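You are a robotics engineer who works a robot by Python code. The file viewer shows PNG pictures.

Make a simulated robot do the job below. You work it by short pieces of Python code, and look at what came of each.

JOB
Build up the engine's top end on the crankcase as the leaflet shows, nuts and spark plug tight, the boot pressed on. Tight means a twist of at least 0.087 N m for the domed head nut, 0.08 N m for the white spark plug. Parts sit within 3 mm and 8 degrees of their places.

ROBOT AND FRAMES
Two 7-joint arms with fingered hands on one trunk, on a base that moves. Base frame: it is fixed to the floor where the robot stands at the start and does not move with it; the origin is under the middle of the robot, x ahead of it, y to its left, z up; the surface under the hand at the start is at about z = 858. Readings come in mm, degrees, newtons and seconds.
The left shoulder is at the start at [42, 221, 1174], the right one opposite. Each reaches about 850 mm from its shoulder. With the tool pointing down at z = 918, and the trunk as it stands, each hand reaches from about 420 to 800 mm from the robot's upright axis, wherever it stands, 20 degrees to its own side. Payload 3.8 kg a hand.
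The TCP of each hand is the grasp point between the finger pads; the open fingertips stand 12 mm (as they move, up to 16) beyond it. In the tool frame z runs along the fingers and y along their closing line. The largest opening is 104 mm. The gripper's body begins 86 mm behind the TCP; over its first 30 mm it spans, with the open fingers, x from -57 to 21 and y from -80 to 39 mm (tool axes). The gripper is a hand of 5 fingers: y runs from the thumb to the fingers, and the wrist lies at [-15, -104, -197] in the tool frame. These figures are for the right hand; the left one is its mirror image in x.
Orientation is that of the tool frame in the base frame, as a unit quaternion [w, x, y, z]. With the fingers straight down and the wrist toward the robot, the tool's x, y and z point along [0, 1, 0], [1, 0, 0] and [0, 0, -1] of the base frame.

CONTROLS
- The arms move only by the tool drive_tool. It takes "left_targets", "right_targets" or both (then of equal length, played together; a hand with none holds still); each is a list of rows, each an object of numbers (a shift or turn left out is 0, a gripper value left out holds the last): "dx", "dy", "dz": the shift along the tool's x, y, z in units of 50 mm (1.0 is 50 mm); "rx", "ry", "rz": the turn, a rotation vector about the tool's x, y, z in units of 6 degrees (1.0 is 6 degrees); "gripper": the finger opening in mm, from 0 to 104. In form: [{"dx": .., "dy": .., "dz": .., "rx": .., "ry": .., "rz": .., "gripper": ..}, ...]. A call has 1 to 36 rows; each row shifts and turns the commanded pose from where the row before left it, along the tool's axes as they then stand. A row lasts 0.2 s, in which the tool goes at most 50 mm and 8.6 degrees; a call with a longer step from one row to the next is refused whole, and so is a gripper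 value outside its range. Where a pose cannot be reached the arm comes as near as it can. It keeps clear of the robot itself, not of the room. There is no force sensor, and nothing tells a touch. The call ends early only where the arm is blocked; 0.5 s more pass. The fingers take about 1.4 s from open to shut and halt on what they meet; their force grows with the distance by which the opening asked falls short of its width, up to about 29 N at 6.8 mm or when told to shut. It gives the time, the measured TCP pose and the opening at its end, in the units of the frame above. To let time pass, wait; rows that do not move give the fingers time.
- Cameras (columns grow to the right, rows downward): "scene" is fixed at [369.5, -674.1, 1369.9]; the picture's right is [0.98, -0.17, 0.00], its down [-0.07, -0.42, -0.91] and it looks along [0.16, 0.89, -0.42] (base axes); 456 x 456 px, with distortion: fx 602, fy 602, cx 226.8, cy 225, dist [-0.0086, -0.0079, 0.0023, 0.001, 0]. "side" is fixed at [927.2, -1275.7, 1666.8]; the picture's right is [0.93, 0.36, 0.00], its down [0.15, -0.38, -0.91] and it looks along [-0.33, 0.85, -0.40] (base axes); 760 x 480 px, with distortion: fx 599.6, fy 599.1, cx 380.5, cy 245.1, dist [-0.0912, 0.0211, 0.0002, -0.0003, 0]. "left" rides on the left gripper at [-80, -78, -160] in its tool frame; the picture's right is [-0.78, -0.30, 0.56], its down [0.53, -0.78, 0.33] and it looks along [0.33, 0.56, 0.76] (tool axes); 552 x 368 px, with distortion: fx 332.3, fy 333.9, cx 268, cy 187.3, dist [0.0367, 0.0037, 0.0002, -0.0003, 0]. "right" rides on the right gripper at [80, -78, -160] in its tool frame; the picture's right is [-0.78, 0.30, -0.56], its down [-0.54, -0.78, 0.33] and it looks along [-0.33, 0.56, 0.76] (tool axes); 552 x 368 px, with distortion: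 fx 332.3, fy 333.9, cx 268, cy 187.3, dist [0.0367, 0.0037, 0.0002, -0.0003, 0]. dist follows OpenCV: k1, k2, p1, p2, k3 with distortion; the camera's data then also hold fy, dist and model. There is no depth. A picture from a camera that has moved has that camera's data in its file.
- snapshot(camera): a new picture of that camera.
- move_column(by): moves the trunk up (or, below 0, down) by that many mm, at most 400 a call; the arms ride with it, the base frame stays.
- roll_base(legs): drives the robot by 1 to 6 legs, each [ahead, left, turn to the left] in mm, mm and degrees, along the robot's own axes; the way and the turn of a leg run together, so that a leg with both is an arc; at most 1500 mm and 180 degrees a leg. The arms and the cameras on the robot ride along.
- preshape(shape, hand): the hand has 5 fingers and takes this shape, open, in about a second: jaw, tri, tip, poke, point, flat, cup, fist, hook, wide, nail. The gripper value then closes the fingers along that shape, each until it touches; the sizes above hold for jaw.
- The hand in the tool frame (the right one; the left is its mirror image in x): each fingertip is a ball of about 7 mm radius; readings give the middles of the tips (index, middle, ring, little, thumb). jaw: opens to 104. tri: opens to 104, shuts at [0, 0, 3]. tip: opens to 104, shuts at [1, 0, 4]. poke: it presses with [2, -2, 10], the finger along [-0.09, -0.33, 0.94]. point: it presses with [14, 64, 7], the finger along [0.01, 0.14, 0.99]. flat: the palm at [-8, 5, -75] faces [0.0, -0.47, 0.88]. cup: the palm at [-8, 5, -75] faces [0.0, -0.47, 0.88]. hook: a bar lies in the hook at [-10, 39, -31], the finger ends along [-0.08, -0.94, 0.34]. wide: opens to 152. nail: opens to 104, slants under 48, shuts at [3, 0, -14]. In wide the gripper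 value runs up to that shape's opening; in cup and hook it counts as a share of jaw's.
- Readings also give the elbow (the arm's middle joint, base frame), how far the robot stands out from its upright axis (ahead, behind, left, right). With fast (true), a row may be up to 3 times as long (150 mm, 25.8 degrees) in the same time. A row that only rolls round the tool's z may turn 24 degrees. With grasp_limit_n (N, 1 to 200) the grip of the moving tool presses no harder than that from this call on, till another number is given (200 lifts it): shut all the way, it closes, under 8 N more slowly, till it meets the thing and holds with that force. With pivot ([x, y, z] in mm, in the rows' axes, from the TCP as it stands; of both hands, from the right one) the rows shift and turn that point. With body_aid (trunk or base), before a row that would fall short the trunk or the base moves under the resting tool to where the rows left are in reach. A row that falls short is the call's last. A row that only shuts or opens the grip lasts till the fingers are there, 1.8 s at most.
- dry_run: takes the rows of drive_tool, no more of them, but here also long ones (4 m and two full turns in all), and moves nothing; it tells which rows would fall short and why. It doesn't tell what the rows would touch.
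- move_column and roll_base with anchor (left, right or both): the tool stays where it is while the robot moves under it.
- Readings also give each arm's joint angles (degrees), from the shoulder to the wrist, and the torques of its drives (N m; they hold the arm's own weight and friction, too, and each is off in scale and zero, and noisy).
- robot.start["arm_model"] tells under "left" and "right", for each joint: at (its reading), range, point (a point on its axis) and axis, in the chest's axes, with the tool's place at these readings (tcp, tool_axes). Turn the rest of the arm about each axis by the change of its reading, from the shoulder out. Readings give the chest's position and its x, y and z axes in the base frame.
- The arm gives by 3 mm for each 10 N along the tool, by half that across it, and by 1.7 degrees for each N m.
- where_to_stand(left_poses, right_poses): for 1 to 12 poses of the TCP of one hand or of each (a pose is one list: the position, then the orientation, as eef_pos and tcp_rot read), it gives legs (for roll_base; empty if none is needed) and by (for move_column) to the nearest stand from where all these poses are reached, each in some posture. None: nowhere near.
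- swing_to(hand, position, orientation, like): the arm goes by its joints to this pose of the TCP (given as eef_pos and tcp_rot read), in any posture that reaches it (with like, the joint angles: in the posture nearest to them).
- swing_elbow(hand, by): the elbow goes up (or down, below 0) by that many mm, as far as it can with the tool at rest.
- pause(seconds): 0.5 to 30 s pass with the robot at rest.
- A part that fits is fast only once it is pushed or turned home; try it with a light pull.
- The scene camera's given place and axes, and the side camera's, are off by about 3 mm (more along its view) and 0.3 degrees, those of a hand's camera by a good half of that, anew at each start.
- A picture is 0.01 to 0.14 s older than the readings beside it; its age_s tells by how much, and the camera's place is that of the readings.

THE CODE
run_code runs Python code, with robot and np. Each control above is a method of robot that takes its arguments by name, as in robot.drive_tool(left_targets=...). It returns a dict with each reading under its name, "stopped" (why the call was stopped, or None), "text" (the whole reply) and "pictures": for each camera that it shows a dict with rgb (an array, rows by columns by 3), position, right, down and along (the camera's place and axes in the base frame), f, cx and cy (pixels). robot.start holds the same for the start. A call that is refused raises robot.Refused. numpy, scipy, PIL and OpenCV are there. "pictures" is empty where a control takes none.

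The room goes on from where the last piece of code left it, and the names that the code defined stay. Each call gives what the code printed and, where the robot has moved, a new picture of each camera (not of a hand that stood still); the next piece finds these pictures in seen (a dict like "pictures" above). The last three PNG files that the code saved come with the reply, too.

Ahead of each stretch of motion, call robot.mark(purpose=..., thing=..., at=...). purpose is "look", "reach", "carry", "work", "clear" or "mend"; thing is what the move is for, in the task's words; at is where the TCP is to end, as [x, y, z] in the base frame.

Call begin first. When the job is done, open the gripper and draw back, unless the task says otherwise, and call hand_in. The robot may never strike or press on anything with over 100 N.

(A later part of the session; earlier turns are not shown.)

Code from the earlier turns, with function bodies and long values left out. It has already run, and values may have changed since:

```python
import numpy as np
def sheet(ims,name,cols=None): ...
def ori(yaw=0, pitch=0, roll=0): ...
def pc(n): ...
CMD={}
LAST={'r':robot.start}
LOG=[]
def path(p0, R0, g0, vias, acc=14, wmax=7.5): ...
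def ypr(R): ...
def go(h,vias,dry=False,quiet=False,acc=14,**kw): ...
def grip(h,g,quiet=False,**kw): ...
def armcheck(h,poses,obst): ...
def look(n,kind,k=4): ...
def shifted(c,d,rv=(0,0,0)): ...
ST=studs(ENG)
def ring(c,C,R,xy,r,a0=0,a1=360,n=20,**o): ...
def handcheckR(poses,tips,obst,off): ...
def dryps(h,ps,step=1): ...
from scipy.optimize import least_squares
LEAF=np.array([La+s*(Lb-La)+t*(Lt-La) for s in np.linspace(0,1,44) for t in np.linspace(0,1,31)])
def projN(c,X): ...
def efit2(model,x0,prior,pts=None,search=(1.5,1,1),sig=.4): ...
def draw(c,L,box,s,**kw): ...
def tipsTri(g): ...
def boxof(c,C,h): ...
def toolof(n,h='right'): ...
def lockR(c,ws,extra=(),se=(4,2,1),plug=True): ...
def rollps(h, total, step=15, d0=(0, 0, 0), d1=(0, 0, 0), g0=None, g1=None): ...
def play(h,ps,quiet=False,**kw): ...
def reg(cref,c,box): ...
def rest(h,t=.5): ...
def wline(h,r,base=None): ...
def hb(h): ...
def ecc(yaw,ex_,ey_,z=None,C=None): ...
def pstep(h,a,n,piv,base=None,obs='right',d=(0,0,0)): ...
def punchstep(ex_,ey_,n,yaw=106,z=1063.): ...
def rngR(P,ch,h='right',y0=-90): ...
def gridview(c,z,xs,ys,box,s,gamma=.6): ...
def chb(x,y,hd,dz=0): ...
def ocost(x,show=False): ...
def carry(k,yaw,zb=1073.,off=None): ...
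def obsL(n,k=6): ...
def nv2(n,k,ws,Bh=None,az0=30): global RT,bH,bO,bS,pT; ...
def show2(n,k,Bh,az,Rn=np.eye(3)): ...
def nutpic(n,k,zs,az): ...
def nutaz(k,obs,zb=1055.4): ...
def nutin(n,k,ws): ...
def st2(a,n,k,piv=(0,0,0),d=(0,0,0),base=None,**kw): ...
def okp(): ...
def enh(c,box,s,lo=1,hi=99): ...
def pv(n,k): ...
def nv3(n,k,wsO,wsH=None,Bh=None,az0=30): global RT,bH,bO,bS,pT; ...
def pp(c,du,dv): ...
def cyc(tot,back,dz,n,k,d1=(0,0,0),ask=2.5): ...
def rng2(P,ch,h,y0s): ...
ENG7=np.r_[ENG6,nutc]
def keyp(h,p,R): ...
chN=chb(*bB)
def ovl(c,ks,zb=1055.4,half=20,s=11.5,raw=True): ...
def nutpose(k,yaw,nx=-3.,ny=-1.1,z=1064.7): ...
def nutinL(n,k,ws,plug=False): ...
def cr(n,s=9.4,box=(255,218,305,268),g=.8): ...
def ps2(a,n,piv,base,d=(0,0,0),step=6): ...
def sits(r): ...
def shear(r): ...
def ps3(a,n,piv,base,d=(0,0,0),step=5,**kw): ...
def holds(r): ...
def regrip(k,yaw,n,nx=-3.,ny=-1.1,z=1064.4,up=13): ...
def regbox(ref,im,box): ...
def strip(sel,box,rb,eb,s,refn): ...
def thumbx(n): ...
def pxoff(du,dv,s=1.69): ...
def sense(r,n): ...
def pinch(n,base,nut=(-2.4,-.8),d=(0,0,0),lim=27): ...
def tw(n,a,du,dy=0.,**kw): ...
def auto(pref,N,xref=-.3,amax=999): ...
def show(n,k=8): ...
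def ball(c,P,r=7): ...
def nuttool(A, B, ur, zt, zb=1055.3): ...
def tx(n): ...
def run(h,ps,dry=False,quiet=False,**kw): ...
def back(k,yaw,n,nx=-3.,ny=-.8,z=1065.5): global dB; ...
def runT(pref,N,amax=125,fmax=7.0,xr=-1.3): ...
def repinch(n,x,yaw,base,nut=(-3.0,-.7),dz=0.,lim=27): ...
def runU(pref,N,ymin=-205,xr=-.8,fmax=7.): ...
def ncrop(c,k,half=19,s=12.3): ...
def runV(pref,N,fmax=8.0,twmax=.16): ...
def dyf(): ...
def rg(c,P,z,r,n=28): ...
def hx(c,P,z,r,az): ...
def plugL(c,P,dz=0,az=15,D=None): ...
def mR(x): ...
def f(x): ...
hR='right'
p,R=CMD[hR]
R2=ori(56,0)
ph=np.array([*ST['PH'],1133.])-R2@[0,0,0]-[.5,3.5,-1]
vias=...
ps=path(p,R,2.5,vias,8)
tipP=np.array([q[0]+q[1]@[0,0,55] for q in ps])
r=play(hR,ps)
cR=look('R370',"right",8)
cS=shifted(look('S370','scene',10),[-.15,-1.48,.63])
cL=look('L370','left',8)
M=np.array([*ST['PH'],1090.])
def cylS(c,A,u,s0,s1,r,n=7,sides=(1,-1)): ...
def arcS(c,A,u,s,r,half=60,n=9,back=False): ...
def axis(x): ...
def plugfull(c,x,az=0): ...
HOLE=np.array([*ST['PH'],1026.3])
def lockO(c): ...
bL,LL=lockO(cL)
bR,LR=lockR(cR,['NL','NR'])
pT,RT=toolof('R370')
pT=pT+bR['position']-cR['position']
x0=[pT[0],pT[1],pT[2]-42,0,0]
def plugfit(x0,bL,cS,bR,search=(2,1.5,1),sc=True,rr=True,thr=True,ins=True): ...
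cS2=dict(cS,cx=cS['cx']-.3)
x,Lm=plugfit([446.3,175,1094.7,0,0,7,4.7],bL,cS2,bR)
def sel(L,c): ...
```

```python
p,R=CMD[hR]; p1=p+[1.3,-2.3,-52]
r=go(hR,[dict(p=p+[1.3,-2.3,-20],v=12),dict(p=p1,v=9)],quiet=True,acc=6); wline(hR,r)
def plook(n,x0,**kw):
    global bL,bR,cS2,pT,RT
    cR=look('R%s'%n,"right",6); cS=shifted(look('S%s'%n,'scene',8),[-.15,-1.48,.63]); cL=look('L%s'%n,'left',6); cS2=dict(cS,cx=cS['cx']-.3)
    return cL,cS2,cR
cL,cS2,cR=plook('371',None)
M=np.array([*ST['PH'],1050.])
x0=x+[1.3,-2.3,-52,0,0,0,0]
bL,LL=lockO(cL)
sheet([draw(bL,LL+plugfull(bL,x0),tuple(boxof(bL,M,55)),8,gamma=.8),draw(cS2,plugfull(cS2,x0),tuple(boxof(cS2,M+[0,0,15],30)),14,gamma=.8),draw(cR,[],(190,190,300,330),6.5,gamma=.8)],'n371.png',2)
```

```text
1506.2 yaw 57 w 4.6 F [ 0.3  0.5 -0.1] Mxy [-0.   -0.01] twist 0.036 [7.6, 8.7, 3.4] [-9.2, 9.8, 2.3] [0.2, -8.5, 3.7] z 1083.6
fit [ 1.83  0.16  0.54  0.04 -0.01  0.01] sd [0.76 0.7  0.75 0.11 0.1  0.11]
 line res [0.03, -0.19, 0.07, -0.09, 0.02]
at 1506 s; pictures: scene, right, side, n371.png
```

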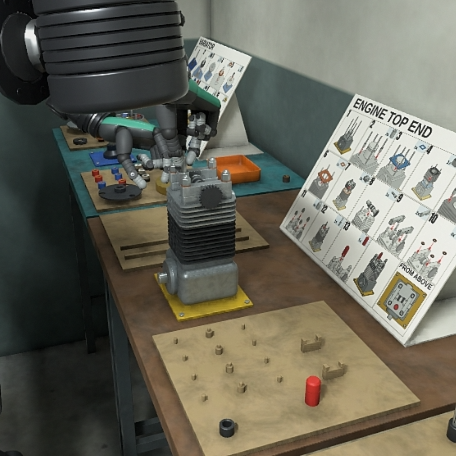

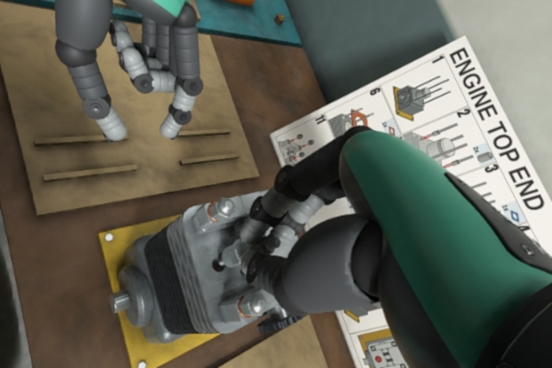

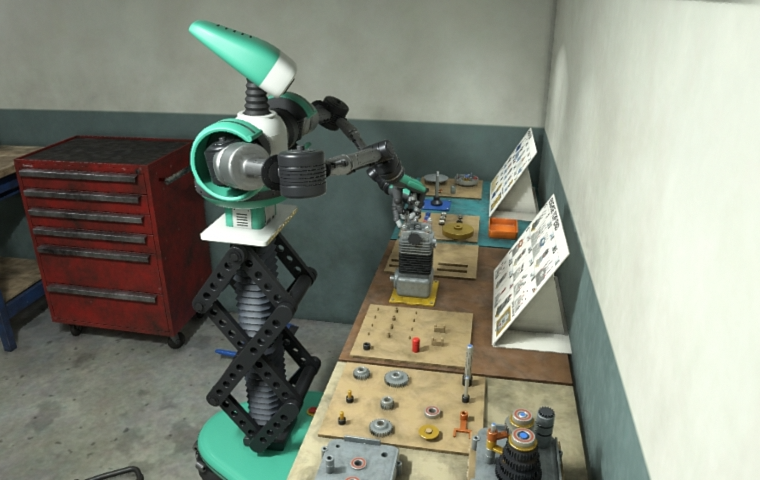

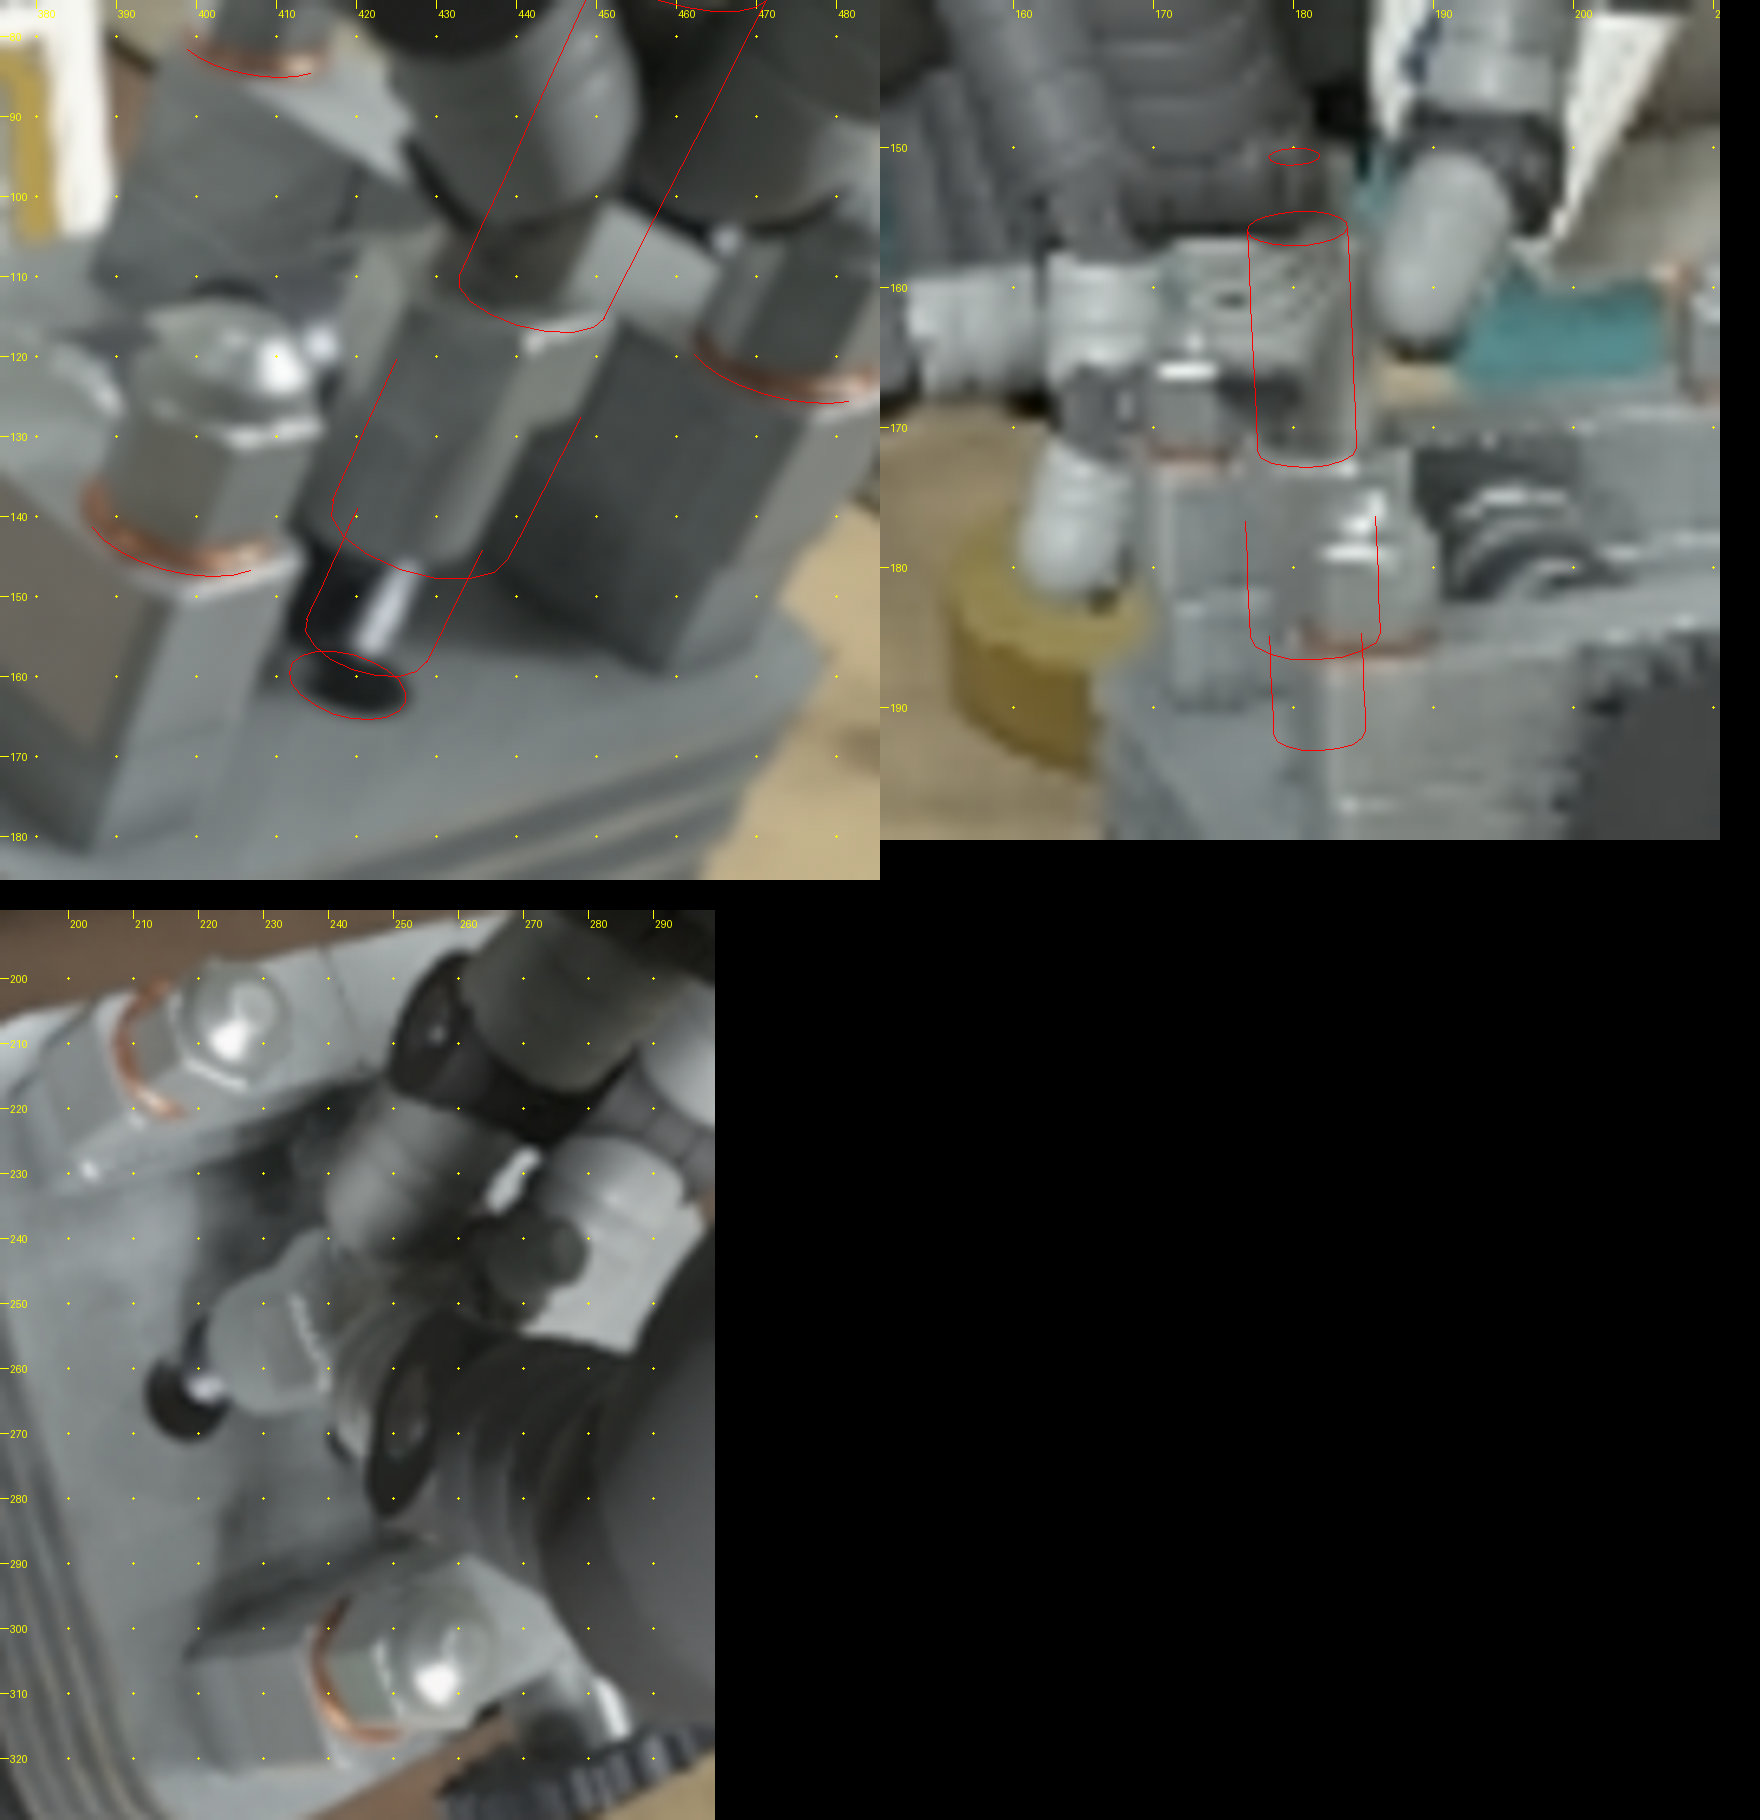

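```python
UP=np.array([0,0,1.])
def lockA(c,ks,hole=50,zw=1054.3,se=(3,2,1)):
    def m(x):
        b=shifted(c,x[:3],x[3:6]); L=[arcS(b,HOLE,UP,0,4.8,hole)] if hole else []
        for k in ks: L.append(arcS(b,np.array([*ST[k],zw]),UP,0,7.,60))
        return L
    x=efit2(m,np.zeros(6),[2,2,1.2,.12,.12,.12],search=se); b=shifted(c,x[:3],x[3:6]); return b,[(b,l[1]) for l in m(x)]
bR,LR=lockA(cR,['NL','NR'],hole=85,zw=1053.9)
def plugfit2(x0,search=(2,1.5,1),thr=True):
    def m(x):
        A,u=axis(x); L=cylS(bL,A,u,2,11,7.1,sides=(1,-1))+[arcS(bL,A,u,0,7.1,45)]
        if thr: L+=cylS(bL,A,u,-8,-2,4.65)
        L+=cylS(bL,A,u,23,27.5,5.3)+[arcS(bR,A,u,0,7.1,85),arcS(bR,A,u,54.5,2.7,90,back=True)]
        return L
    x=efit2(m,x0[:5],[4,4,4,2,2],search=search); A,u=axis(x); print('tip',(A-10.5*u-HOLE).round(1),'grip',(A+38*u-HOLE).round(1),'tilt',x[3:5].round(1)); return x,m(x)
x2,Lm=plugfit2(x0+[1.3,1.8,1,0,0,0,0])
pT,RT=toolof('R371'); pT=pT+bR['position']-cR['position']; print(pT.round(1),(pT-CMD[hR][0]).round(1),'grip in tool',(RT.T@(axis(x2)[0]+38*axis(x2)[1]-pT)).round(1))
sheet([draw(bL,LL+sel(Lm,bL),(395,95,465,175),11,gamma=.8),draw(bR,LR+sel(Lm,bR),(200,195,290,320),7.5,gamma=.7)],'n371b.png',2)
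```

```text
fit [ 0.61 -0.56 -0.21  0.01 -0.01  0.01] sd [0.67 0.51 0.92 0.12 0.11 0.11]
 line res [-0.13, 0.07, -0.03]
fit [ 449.3   176.42 1042.55   -0.8    -1.75] sd [0.21 0.2  0.25 0.34 0.32]
 line res [-0.2, -0.08, 0.12, 0.09, -0.32, 0.66, 0.59, 0.18, 0.26]
tip [2.2 2.1 5.8] grip [ 1.5  0.7 54.2] tilt [-0.8 -1.7]
[ 446.9  173.8 1083.5] [-1.2  5.1  1.5] grip in tool [-0.8  2.2  3. ]
at 1506 s; pictures: n371b.png
```

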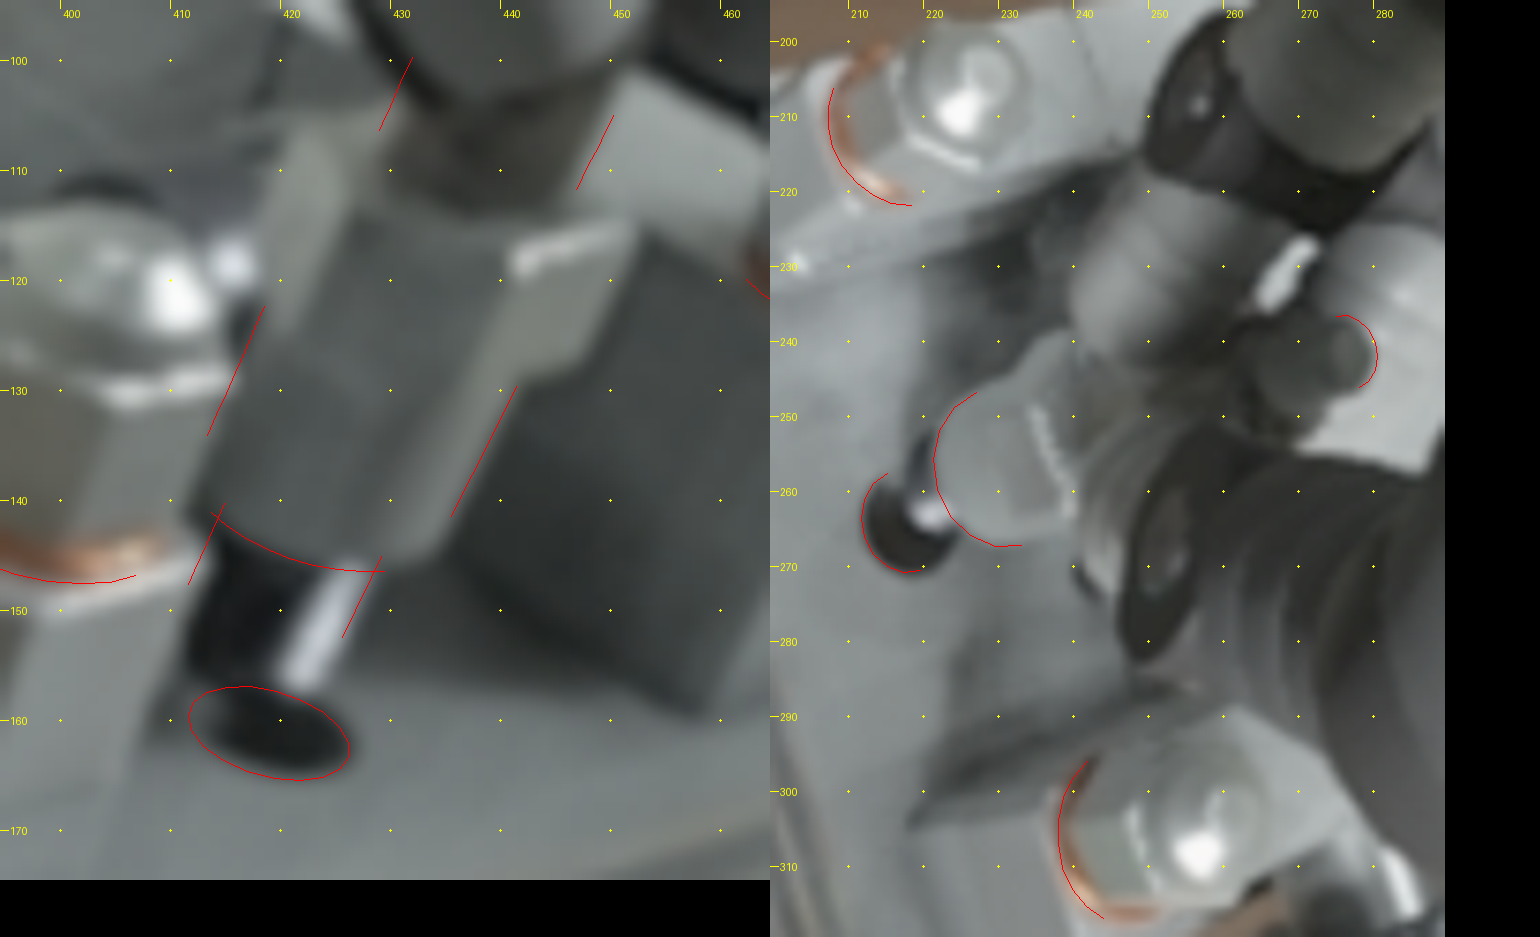

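```python
p,R=CMD[hR]; d=np.array([-2.1,-2.0,-3.2])
r=play(hR,[(p+d*[.7,.7,.2],R,2.5),(p+d*[1,1,.7],R,2.5),(p+d,R,2.5)],quiet=True); wline(hR,r)
def pmeas(n,x0,ks=('NL','NR'),hole=0,thr=True):
    global bL,bR,pT,RT,cS2,LL,LR
    cL,cS2,cR=plook(n,None); s_=reg(REF3,cL,BOX3); bL=dict(bREF3); bL['rgb']=cL['rgb']; bL['cx']=bREF3['cx']+s_[0]; bL['cy']=bREF3['cy']+s_[1]
    bR,LR=lockA(cR,ks,hole=hole,zw=1053.9)
    x,Lm=plugfit2(x0,thr=thr); pT,RT=toolof('R%s'%n); pT=pT+bR['position']-cR['position']
    print('tcp',pT.round(1),'off',(pT-CMD[hR][0]).round(1),'grip in tool',(RT.T@(axis(x)[0]+38*axis(x)[1]-pT)).round(1))
    H=[ring(bL,HOLE,np.eye(3),(0,0),4.8)[:2]]; H2=[ring(bR,HOLE,np.eye(3),(0,0),4.8)[:2]]
    sheet([draw(bL,[],(395,95,465,175),8,gamma=.8),draw(bL,H+sel(Lm,bL),(395,95,465,175),8,gamma=.8),draw(bR,H2+LR+sel(Lm,bR),(195,195,295,320),6,gamma=.7)],'n%s.png'%n,3); return x
REF3=pc('L371'); bREF3=bL; BOX3=(340,165,470,260)
x3=pmeas('372',x2+[*d,0,0])
```

```text
1507.4 yaw 57 w 3.4 F [ 0.3 -0.   2.4] Mxy [ 0. -0.] twist -0.029 [8.5, 8.3, 3.8] [-8.5, 10.2, 4.1] [0.2, -7.6, 2.3] z 1079.4
fit [ 0.42 -0.97 -0.49 -0.02  0.   -0.  ] sd [0.73 0.54 1.01 0.12 0.12 0.11]
 line res [0.04, 0.0]
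fit [ 446.05  174.17 1038.39    0.89   -1.2 ] sd [0.2  0.19 0.25 0.34 0.33]
 line res [-0.11, 0.22, -0.08, 0.05, -0.3, 0.58, -0.55, 0.21, -0.02]
tip [-1.4 -0.2  1.6] grip [-0.6 -1.2 50.1] tilt [ 0.9 -1.2]
tcp [ 444.5  170.9 1081.7] off [-1.4  4.1  2.9] grip in tool [-0.4  3.1  5.4]
at 1507 s; pictures: scene, side, n372.png
```

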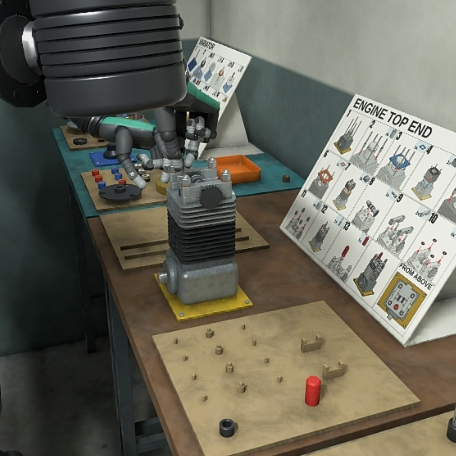

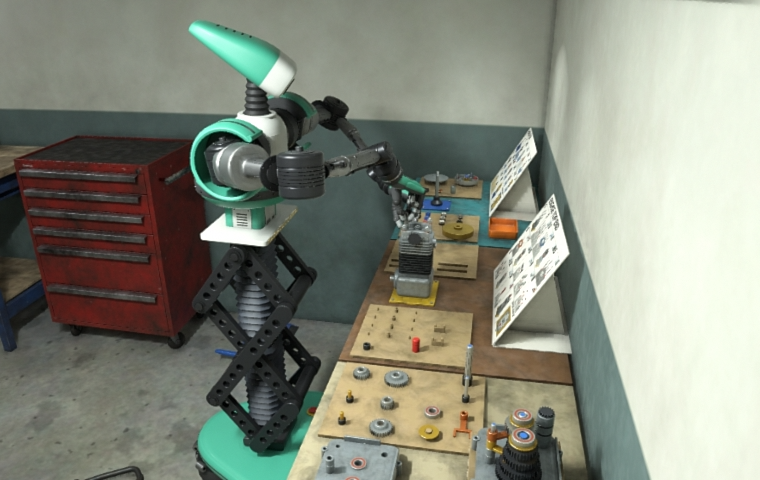

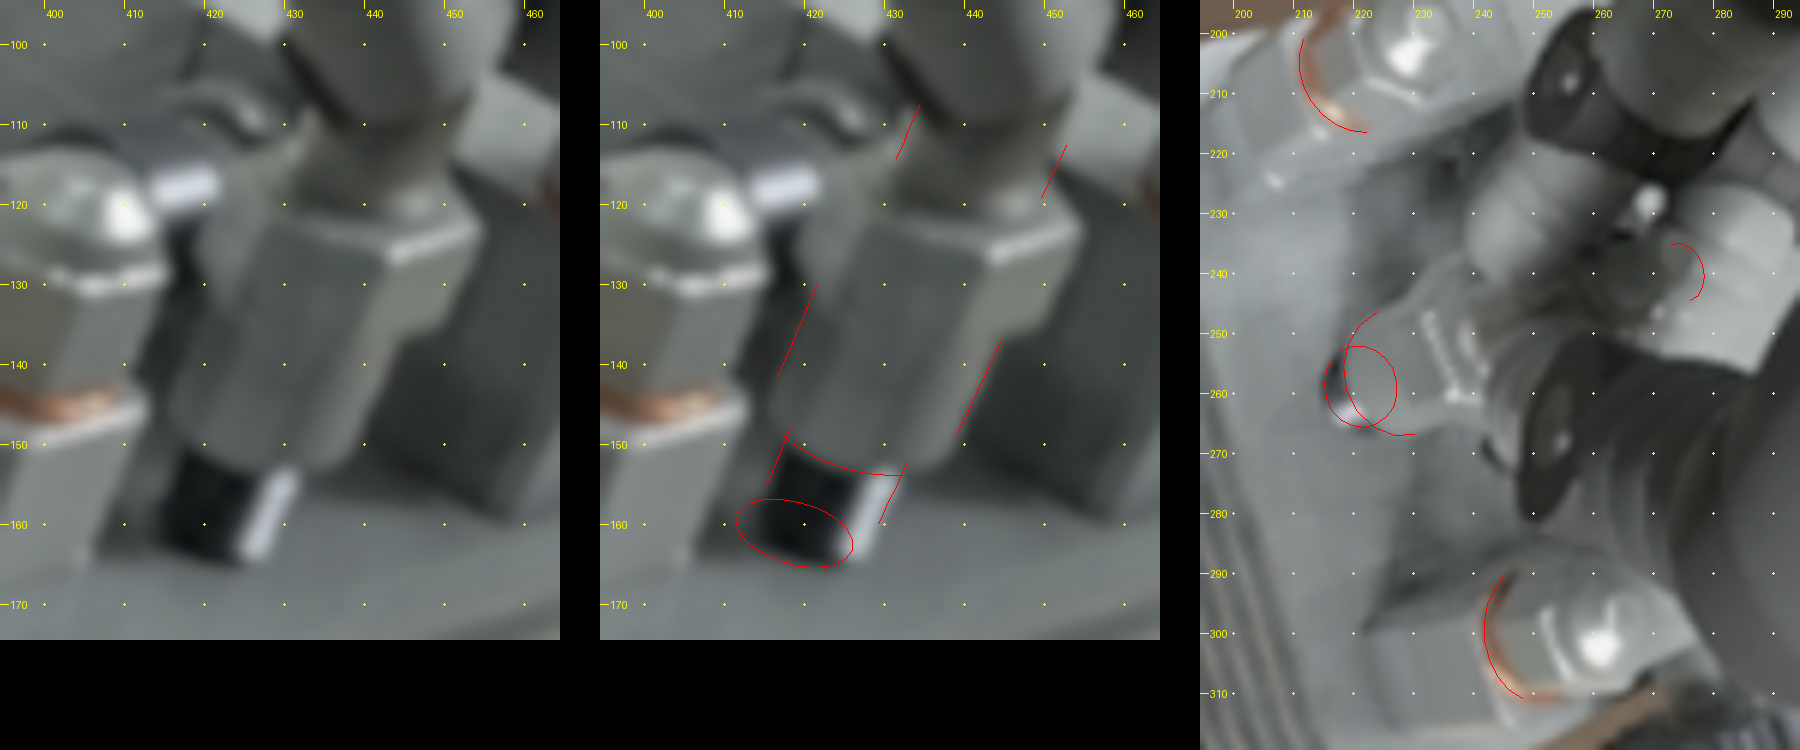

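```python
p,R=CMD[hR]; d=np.array([1.3,.4,-3.8])
r=play(hR,[(p+d*[1,1,0],R,2.5),(p+d*[1,1,.3],R,2.5),(p+d*[1,1,.7],R,2.5),(p+d,R,2.5)],quiet=True); wline(hR,r)
x4=pmeas('373',x3+[*d,0,0],thr=False)
```

```text
1508.8 yaw 57 w 2.7 F [2.  0.1 2.4] Mxy [-0.  0.] twist 0.007 [8.4, 9.3, 4.6] [-9.1, 8.1, 3.1] [-0.4, -9.0, 2.2] z 1076.7
fit [-0.   -0.83 -0.72 -0.02  0.01  0.01] sd [0.71 0.53 1.04 0.12 0.12 0.11]
 line res [0.05, -0.01]
fit [ 447.35  174.27 1032.82    1.17   -0.8 ] sd [0.27 0.23 0.65 0.49 0.45]
 line res [0.1, 0.32, None, -0.21, 0.37, -0.1, -0.41]
tip [-0.1 -0.2 -4. ] grip [ 0.9 -0.9 44.5] tilt [ 1.2 -0.8]
tcp [ 446.2  171.1 1077.2] off [-1.   4.   2.2] grip in tool [-0.2  3.1  6.4]
at 1509 s; pictures: scene, right, side, n373.png
```

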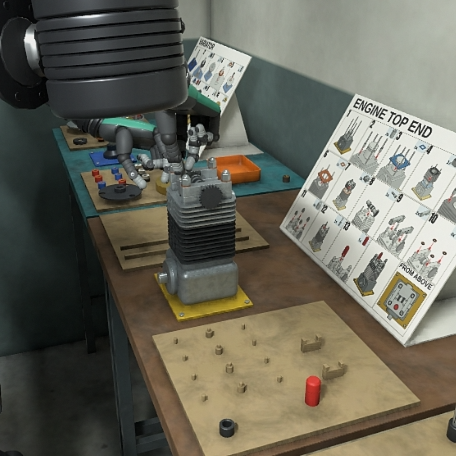

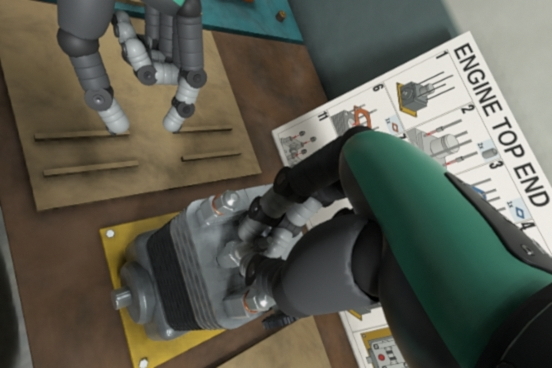

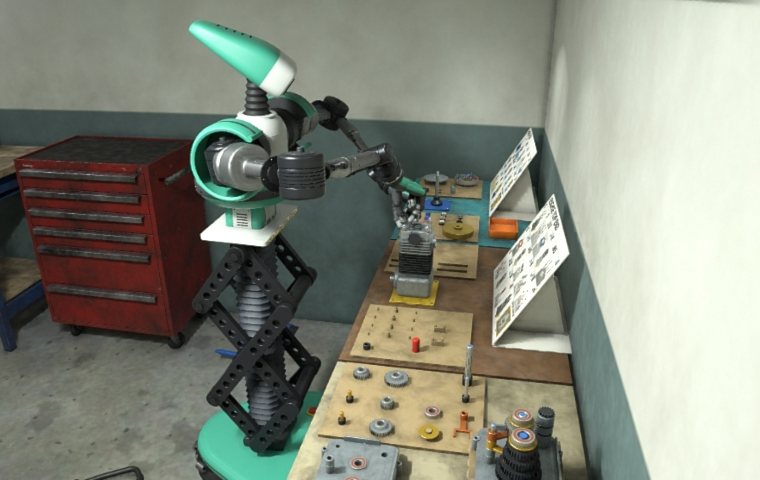

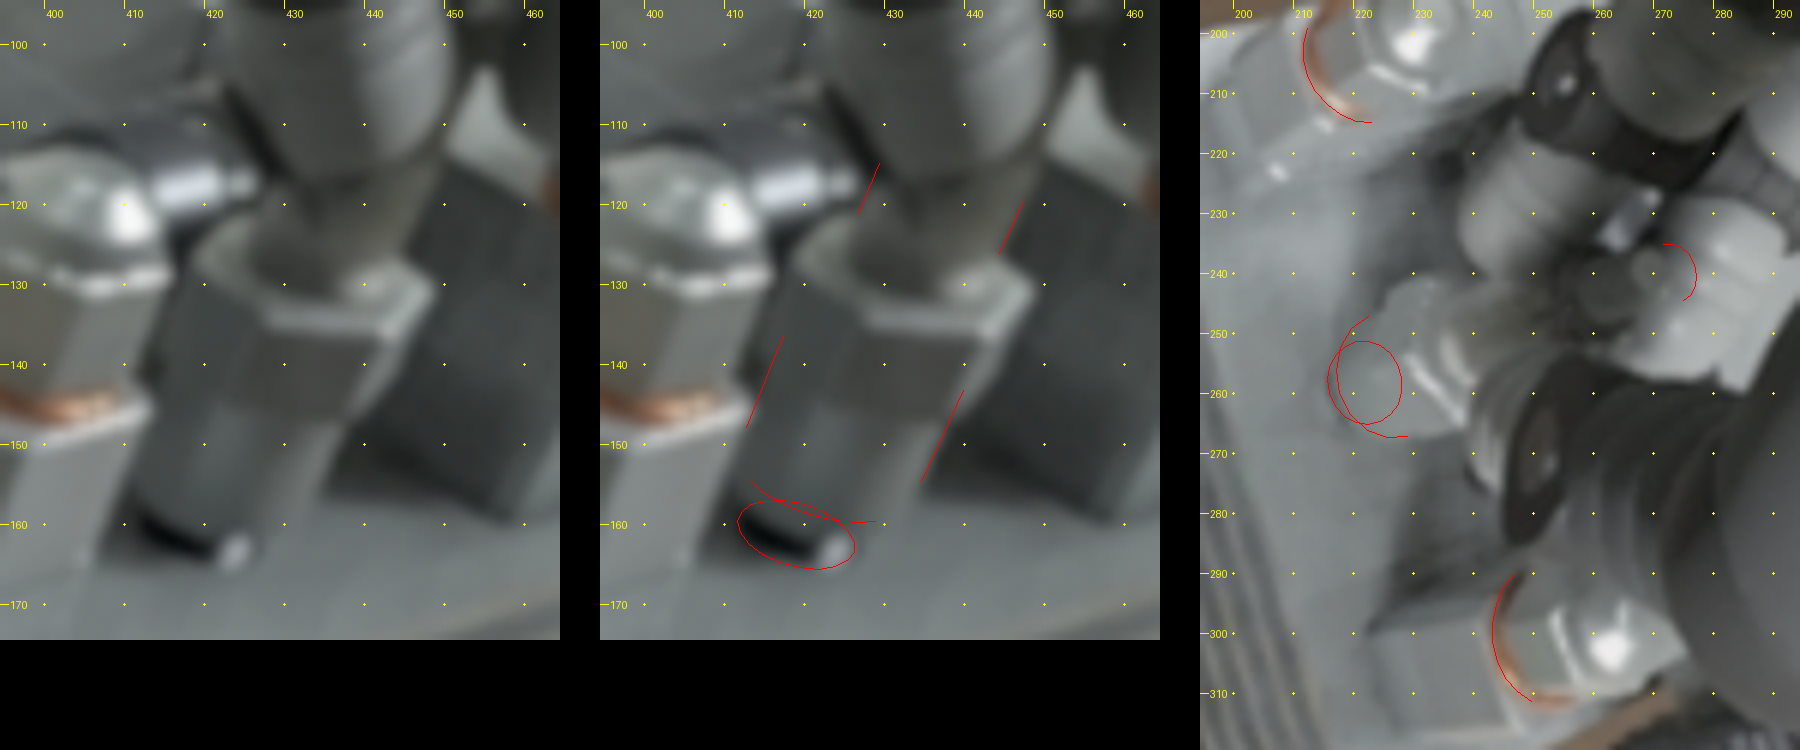

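```python
def gapfit(z0):
    def m(x): return [arcS(bL,np.array([*ST['PH'],x[0]]),UP,0,7.1,35)]
    return efit2(m,[z0],[3],search=(1.5,1,1))[0]-1026.3
print('gap',gapfit(1030.6))
for e in LOG:
    if e[0]=='right' and 1140<e[3]['time_s']<1266 and e[1][0][2]<1070 and e[1][0][2]>1060: print(e[3]['time_s'],round(ypr(e[1][1])[0]),e[2],(np.array(e[3]['right_eef_pos'])-e[1][0]).round(1),end=' | ')
print()
nuts=ENG7[ENG7[:,2]>1053]
for g,name in((4.,'shut'),(16,'open16'),(19,'open19')):
    for z in(1068,1071,1074,1077):
        print(name,z,[int(round(handcheckR([(np.array([*ST['PH'],z]),ori(y,0),g)],tipsTri(g)+(np.array([[0,-1.5,0]]*2+[[0,0,0]]*2+[[0,-1.5,0]]) if g<5 else 0),nuts,np.zeros(3))[0])) for y in range(70,-291,-20)])
print(list(range(70,-291,-20)))
print(LAST['r']['text'][LAST['r']['text'].find('right joints allow'):][:80])
print(rngR([*ST['PH'],1070],chN,'right',0))
```

```text
fit [1030.86] sd [0.21]
 line res [0.05]
gap 4.560302944292289
1143.0 38 2.5 [0.5 3.8 2.6] | 1147.7 76 2.5 [ 0.4  1.3 -0.9] | 1149.3 76 19 [ 0.4  2.7 -0.7] | 1152.9 16 19 [-0.2  2.9 -1.2] | 1154.0 16 2.5 [-0.1  2.9 -1.6] | 1158.5 76 2.5 [ 0.9  3.2 -2. ] | 1160.0 76 19 [ 1.3  2.5 -0.9] | 1163.6 16 19 [ 0.6  1.8 -1.2] | 1165.0 16 2.5 [ 1.   2.3 -1.3] | 1169.5 76 2.5 [ 3.2  3.1 -0.6] | 1170.8 76 19 [ 0.8  3.4 -1.2] | 1174.4 16 19 [ 0.4  1.  -0.6] | 1175.6 16 2.5 [ 0.4  1.1 -0.6] | 1180.1 76 2.5 [ 1.3  2.7 -0.5] | 1181.1 76 19 [ 1.6  2.8 -1. ] | 1184.7 16 19 [ 0.3  1.6 -0.5] | 1191.4 16 2.5 [ 0.3  1.8 -0.5] | 1194.2 -114 2.5 [-1.3  2.9 -0.1] | 1196.1 -164 2.5 [ 0.5  2.6 -0.6] | 1197.4 -164 20 [-0.   2.8 -0.5] | 1215.0 38 2.5 [-0.7  2.1  0.5] | 1215.5 38 2.5 [-0.7  2.1  0.4] | 1220.1 76 2.5 [ 0.4  1.3 -1.9] | 1221.6 76 19 [ 1.3  3.7 -1.4] | 1225.5 16 19 [-0.3  1.9 -0.8] | 1226.6 16 2.5 [-0.3  2.2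 -1.1] | 1231.3 76 2.5 [ 2.5  0.9 -0.3] | 1232.8 76 19 [ 1.1  2.1 -1.3] | 1236.5 16 19 [ 0.3  2.  -1.5] | 1237.9 16 2.5 [ 0.5  2.2 -1.5] | 1242.4 76 2.5 [0.1 3.4 0. ] | 1243.8 76 19 [ 0.1  3.1 -0.2] | 1247.5 16 19 [0.1 2.3 0.4] | 1248.6 16 2.5 [0.1 2.2 0.1] | 1253.3 76 2.5 [ 0.4  1.6 -0.3] | 1254.9 76 19 [ 0.9  2.9 -1.1] | 1258.6 16 19 [-0.7  2.8 -0.5] | 1259.9 16 2.5 [-0.9  2.5 -1. ] | 1263.5 -164 2.5 [ 0.7  4.9 -0.2] | 1264.6 -164 19 [ 0.7  1.3 -1.7] | 
shut 1068 [0, 3, 8, 10, 7, 4, -1, -4, -1, 1, 2, 5, 8, 5, 0, -2, 0, -1, 0]
shut 1071 [1, 4, 8, 10, 7, 5, 1, -2, 0, 3, 4, 6, 8, 6, 2, 0, 2, 1, 1]
shut 1074 [3, 5, 8, 11, 8, 6, 3, 1, 3, 5, 5, 7, 9, 6, 3, 2, 4, 3, 3]
shut 1077 [5, 6, 8, 12, 9, 7, 5, 3, 5, 7, 7, 8, 9, 7, 5, 5, 6, 5, 5]
open16 1068 [-4, 3, 8, 10, 7, 2, -2, -6, -3, -4, -1, 5, 11, 5, -1, -6, -3, -4, -4]
open16 1071 [-2, 3, 9, 12, 8, 3, -1, -4, -1, -2, 0, 5, 11, 5, -1, -4, -2, -3, -2]
open16 1074 [0, 4, 9, 14, 9, 4, 1, -2, 0, 0, 2, 6, 11, 5, 0, -2, 0, -1, 0]
open16 1077 [1, 4, 10, 15, 10, 5, 2, 0, 2, 2, 3, 7, 11, 6, 2, 0, 3, 1, 1]
open19 1068 [-4, 3, 8, 10, 7, 2, -3, -6, -4, -5, -1, 5, 11, 5, -1, -6, -4, -5, -4]
open19 1071 [-3, 3, 10, 12, 9, 2, -2, -4, -2, -3, 0, 5, 12, 5, -1, -5, -2, -4, -3]
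open19 1074 [-1, 4, 10, 14, 9, 4, 0, -2, 0, -1, 1, 6, 12, 5, 0, -3, 0, -2, -1]
open19 1077 [0, 4, 10, 16, 10, 5, 2, 0, 1, 1, 3, 7, 12, 6, 1, -1, 2, 0, 0]
[70, 50, 30, 10, -10, -30, -50, -70, -90, -110, -130, -150, -170, -190, -210, -230, -250, -270, -290]
right joints allow a turn about the tool's z of: [340.0, -20.0]
trunk travel lef
[(70, [93, 43, -92, 116, -101, 53, -162]), (-280, [134, 26, -137, 112, -46, 20, 161])]
at 1509 s; pictures: none, as the robot has not moved
```

```python
robot.mark(purpose='work',thing='white spark plug: screw in',at=[float(ST['PH'][0]),float(ST['PH'][1]),1073.])
p,R=CMD[hR]; r=grip(hR,17,quiet=True)
p1=np.array([447.9,171.0,1072.8]); R1=ori(52,0)
r=play(hR,[((p+p1)/2,ori(54,0),17),(p1,R1,17)],quiet=True); print('off',(np.array(r['right_eef_pos'])-p1).round(1))
def pobs_(n):
    global bL
    cL=look('L%s'%n,'left',5); s_=reg(REF3,cL,BOX3); bL=dict(bREF3); bL['rgb']=cL['rgb']; bL['cx']=bREF3['cx']+s_[0]; bL['cy']=bREF3['cy']+s_[1]
    return draw(bL,[],(398,95,466,172),6.8,gamma=.7)
ims=[pobs_('374a')]; print('gap',gapfit(1030.8))
r=grip(hR,2.5,quiet=True,grasp_limit_n=6); wline(hR,r); ims.append(pobs_('374b'))
t=r['right_fingertips']
if r['right_gripper_width']>1.5:
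    r=play(hR,rollps(hR,140,18,d0=(0,0,-.6)),quiet=True); wline(hR,r); print('off',(np.array(r['right_eef_pos'])-CMD[hR][0]).round(1)); ims.append(pobs_('374c')); print('gap',gapfit(1030.5))
    ims.append(draw(look('R374','right',4),[],(205,215,295,290),5.2,gamma=.7))
sheet(ims,'n374.png',4)
```

```text
off [-2.7  4.5  1.3]
fit [1030.86] sd [0.22]
 line res [0.05]
gap 4.564216819295552
1511.8 yaw 52 w 7.1 F [ 0.2  0.1 -0.4] Mxy [-0.  0.] twist 0.023 [8.5, 6.8, 2.8] [-8.8, 10.0, 3.7] [-0.9, -10.2, 2.5] z 1073.7
1514.5 yaw -88 w 2.3 F [-2.   1.5  1.4] Mxy [ 0. -0.] twist -0.008 [8.8, 6.5, 4.0] [-7.6, 7.3, 4.3] [-0.2, -10.9, 3.2] z 1073.5
off [-1.6  4.1  1.3]
fit [1030.6] sd [0.21]
 line res [0.04]
gap 4.296240337510881
at 1515 s; pictures: scene, right, side, n374.png
```

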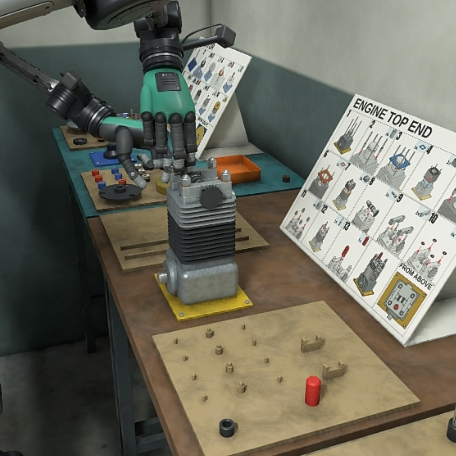

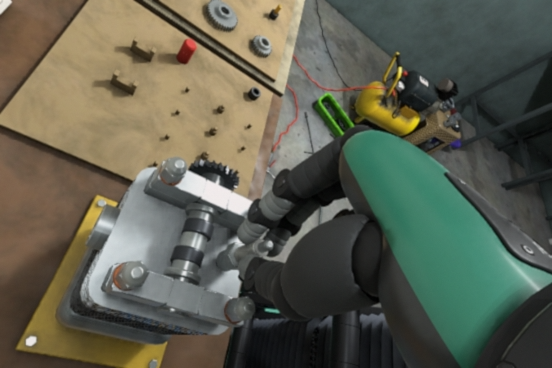

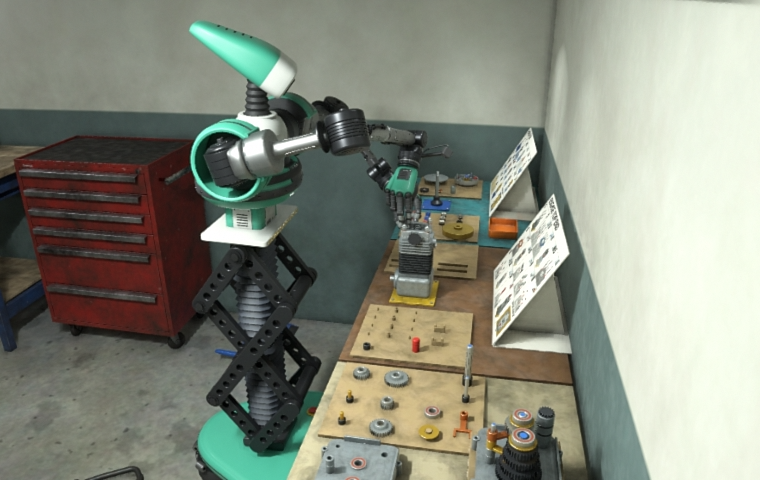

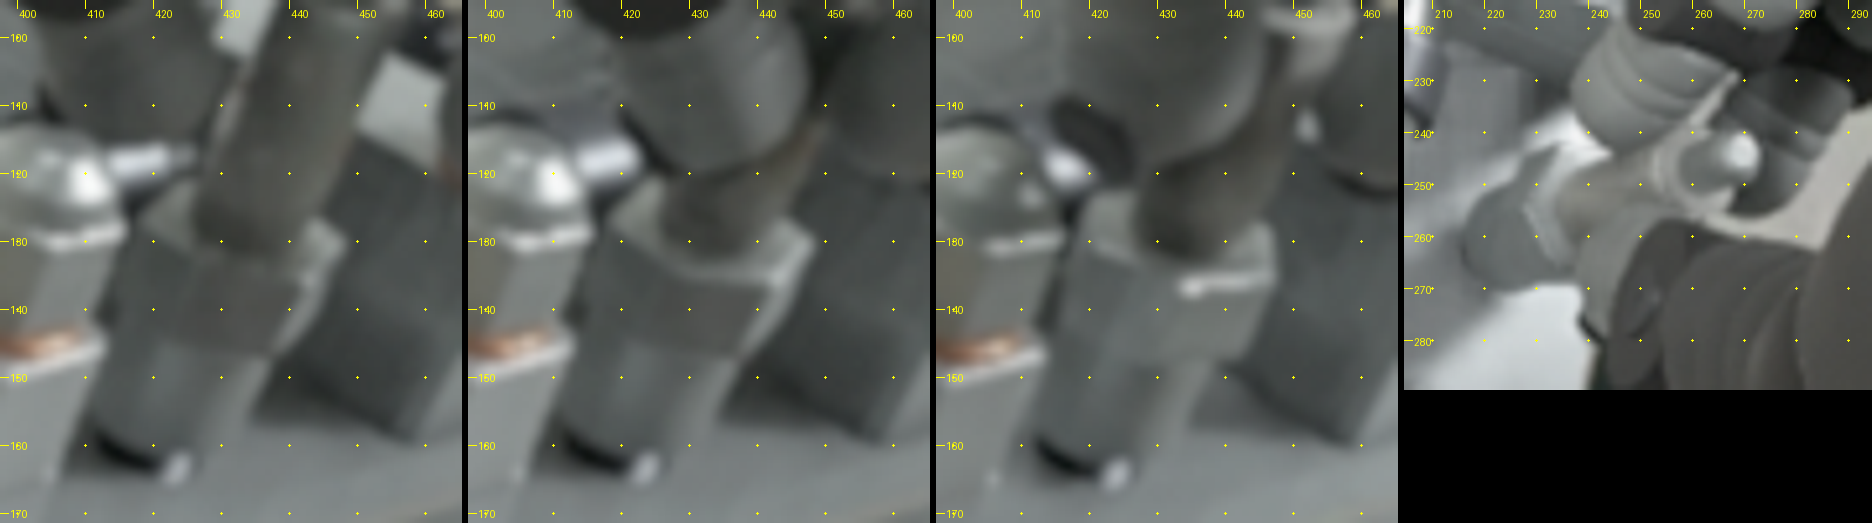

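```python
def hexaz(pts,gap):
    def f(x):
        U=projN(bL,hx(bL,ST['PH']+x[1:3],1026.3+gap+21.5,9.1,x[0])[1][:6]); r=[]
        for q in pts: d=U-q; r+=list(d[np.argmin(np.hypot(*d.T))])
        return np.r_[r,x[1:]*.7]
    s=min((least_squares(f,[a,0,0]) for a in(0,15,30,45)),key=lambda s:s.cost); print('flat normal',round((s.x[0]+30)%60,1),s.x[1:].round(1),s.fun.round(1)); return (s.x[0]+30)%60
def pback(n,total,g0):
    p,R=CMD[hR]; ps=rollps(hR,-total,23,d0=(0,0,5),d1=(0,0,-5.3)); r=play(hR,ps,quiet=True); print('off',(np.array(r['right_eef_pos'])-CMD[hR][0]).round(1)); im=pobs_(n); g=gapfit(1026.3+g0); print('gap',round(g,2)); return im,g
r=play(hR,rollps(hR,180,18,d0=(1.,-.5,-.3)),quiet=True); wline(hR,r); print('off',(np.array(r['right_eef_pos'])-CMD[hR][0]).round(1)); ims=[pobs_('375a')]; g=gapfit(1030.3); print('gap',g)
t=r['right_fingertips']
if t[4][1]<-5 and min(t[0][1],t[1][1])>0:
    grip(hR,17,quiet=True); im,g=pback('375b',320,g); ims.append(im)
    ims.append(draw(look('R375','right',4),[],(205,215,295,290),5.2,gamma=.7))
sheet(ims,'n375.png',4)
```

```text
1517.7 yaw 92 w 2.1 F [ 0.2  0.7 -0.5] Mxy [0. 0.] twist -0.057 [8.2, 6.8, 3.8] [-9.1, 7.7, 3.7] [-0.8, -12.0, 3.4] z 1072.8
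off [-2.7  4.6  0.9]
fit [1030.52] sd [0.2]
 line res [0.03]
gap 4.221884077924642
off [-2.7  4.8  1.3]
fit [1030.65] sd [0.2]
 line res [0.01]
gap 4.35
at 1523 s; pictures: scene, right, side, n375.png
```

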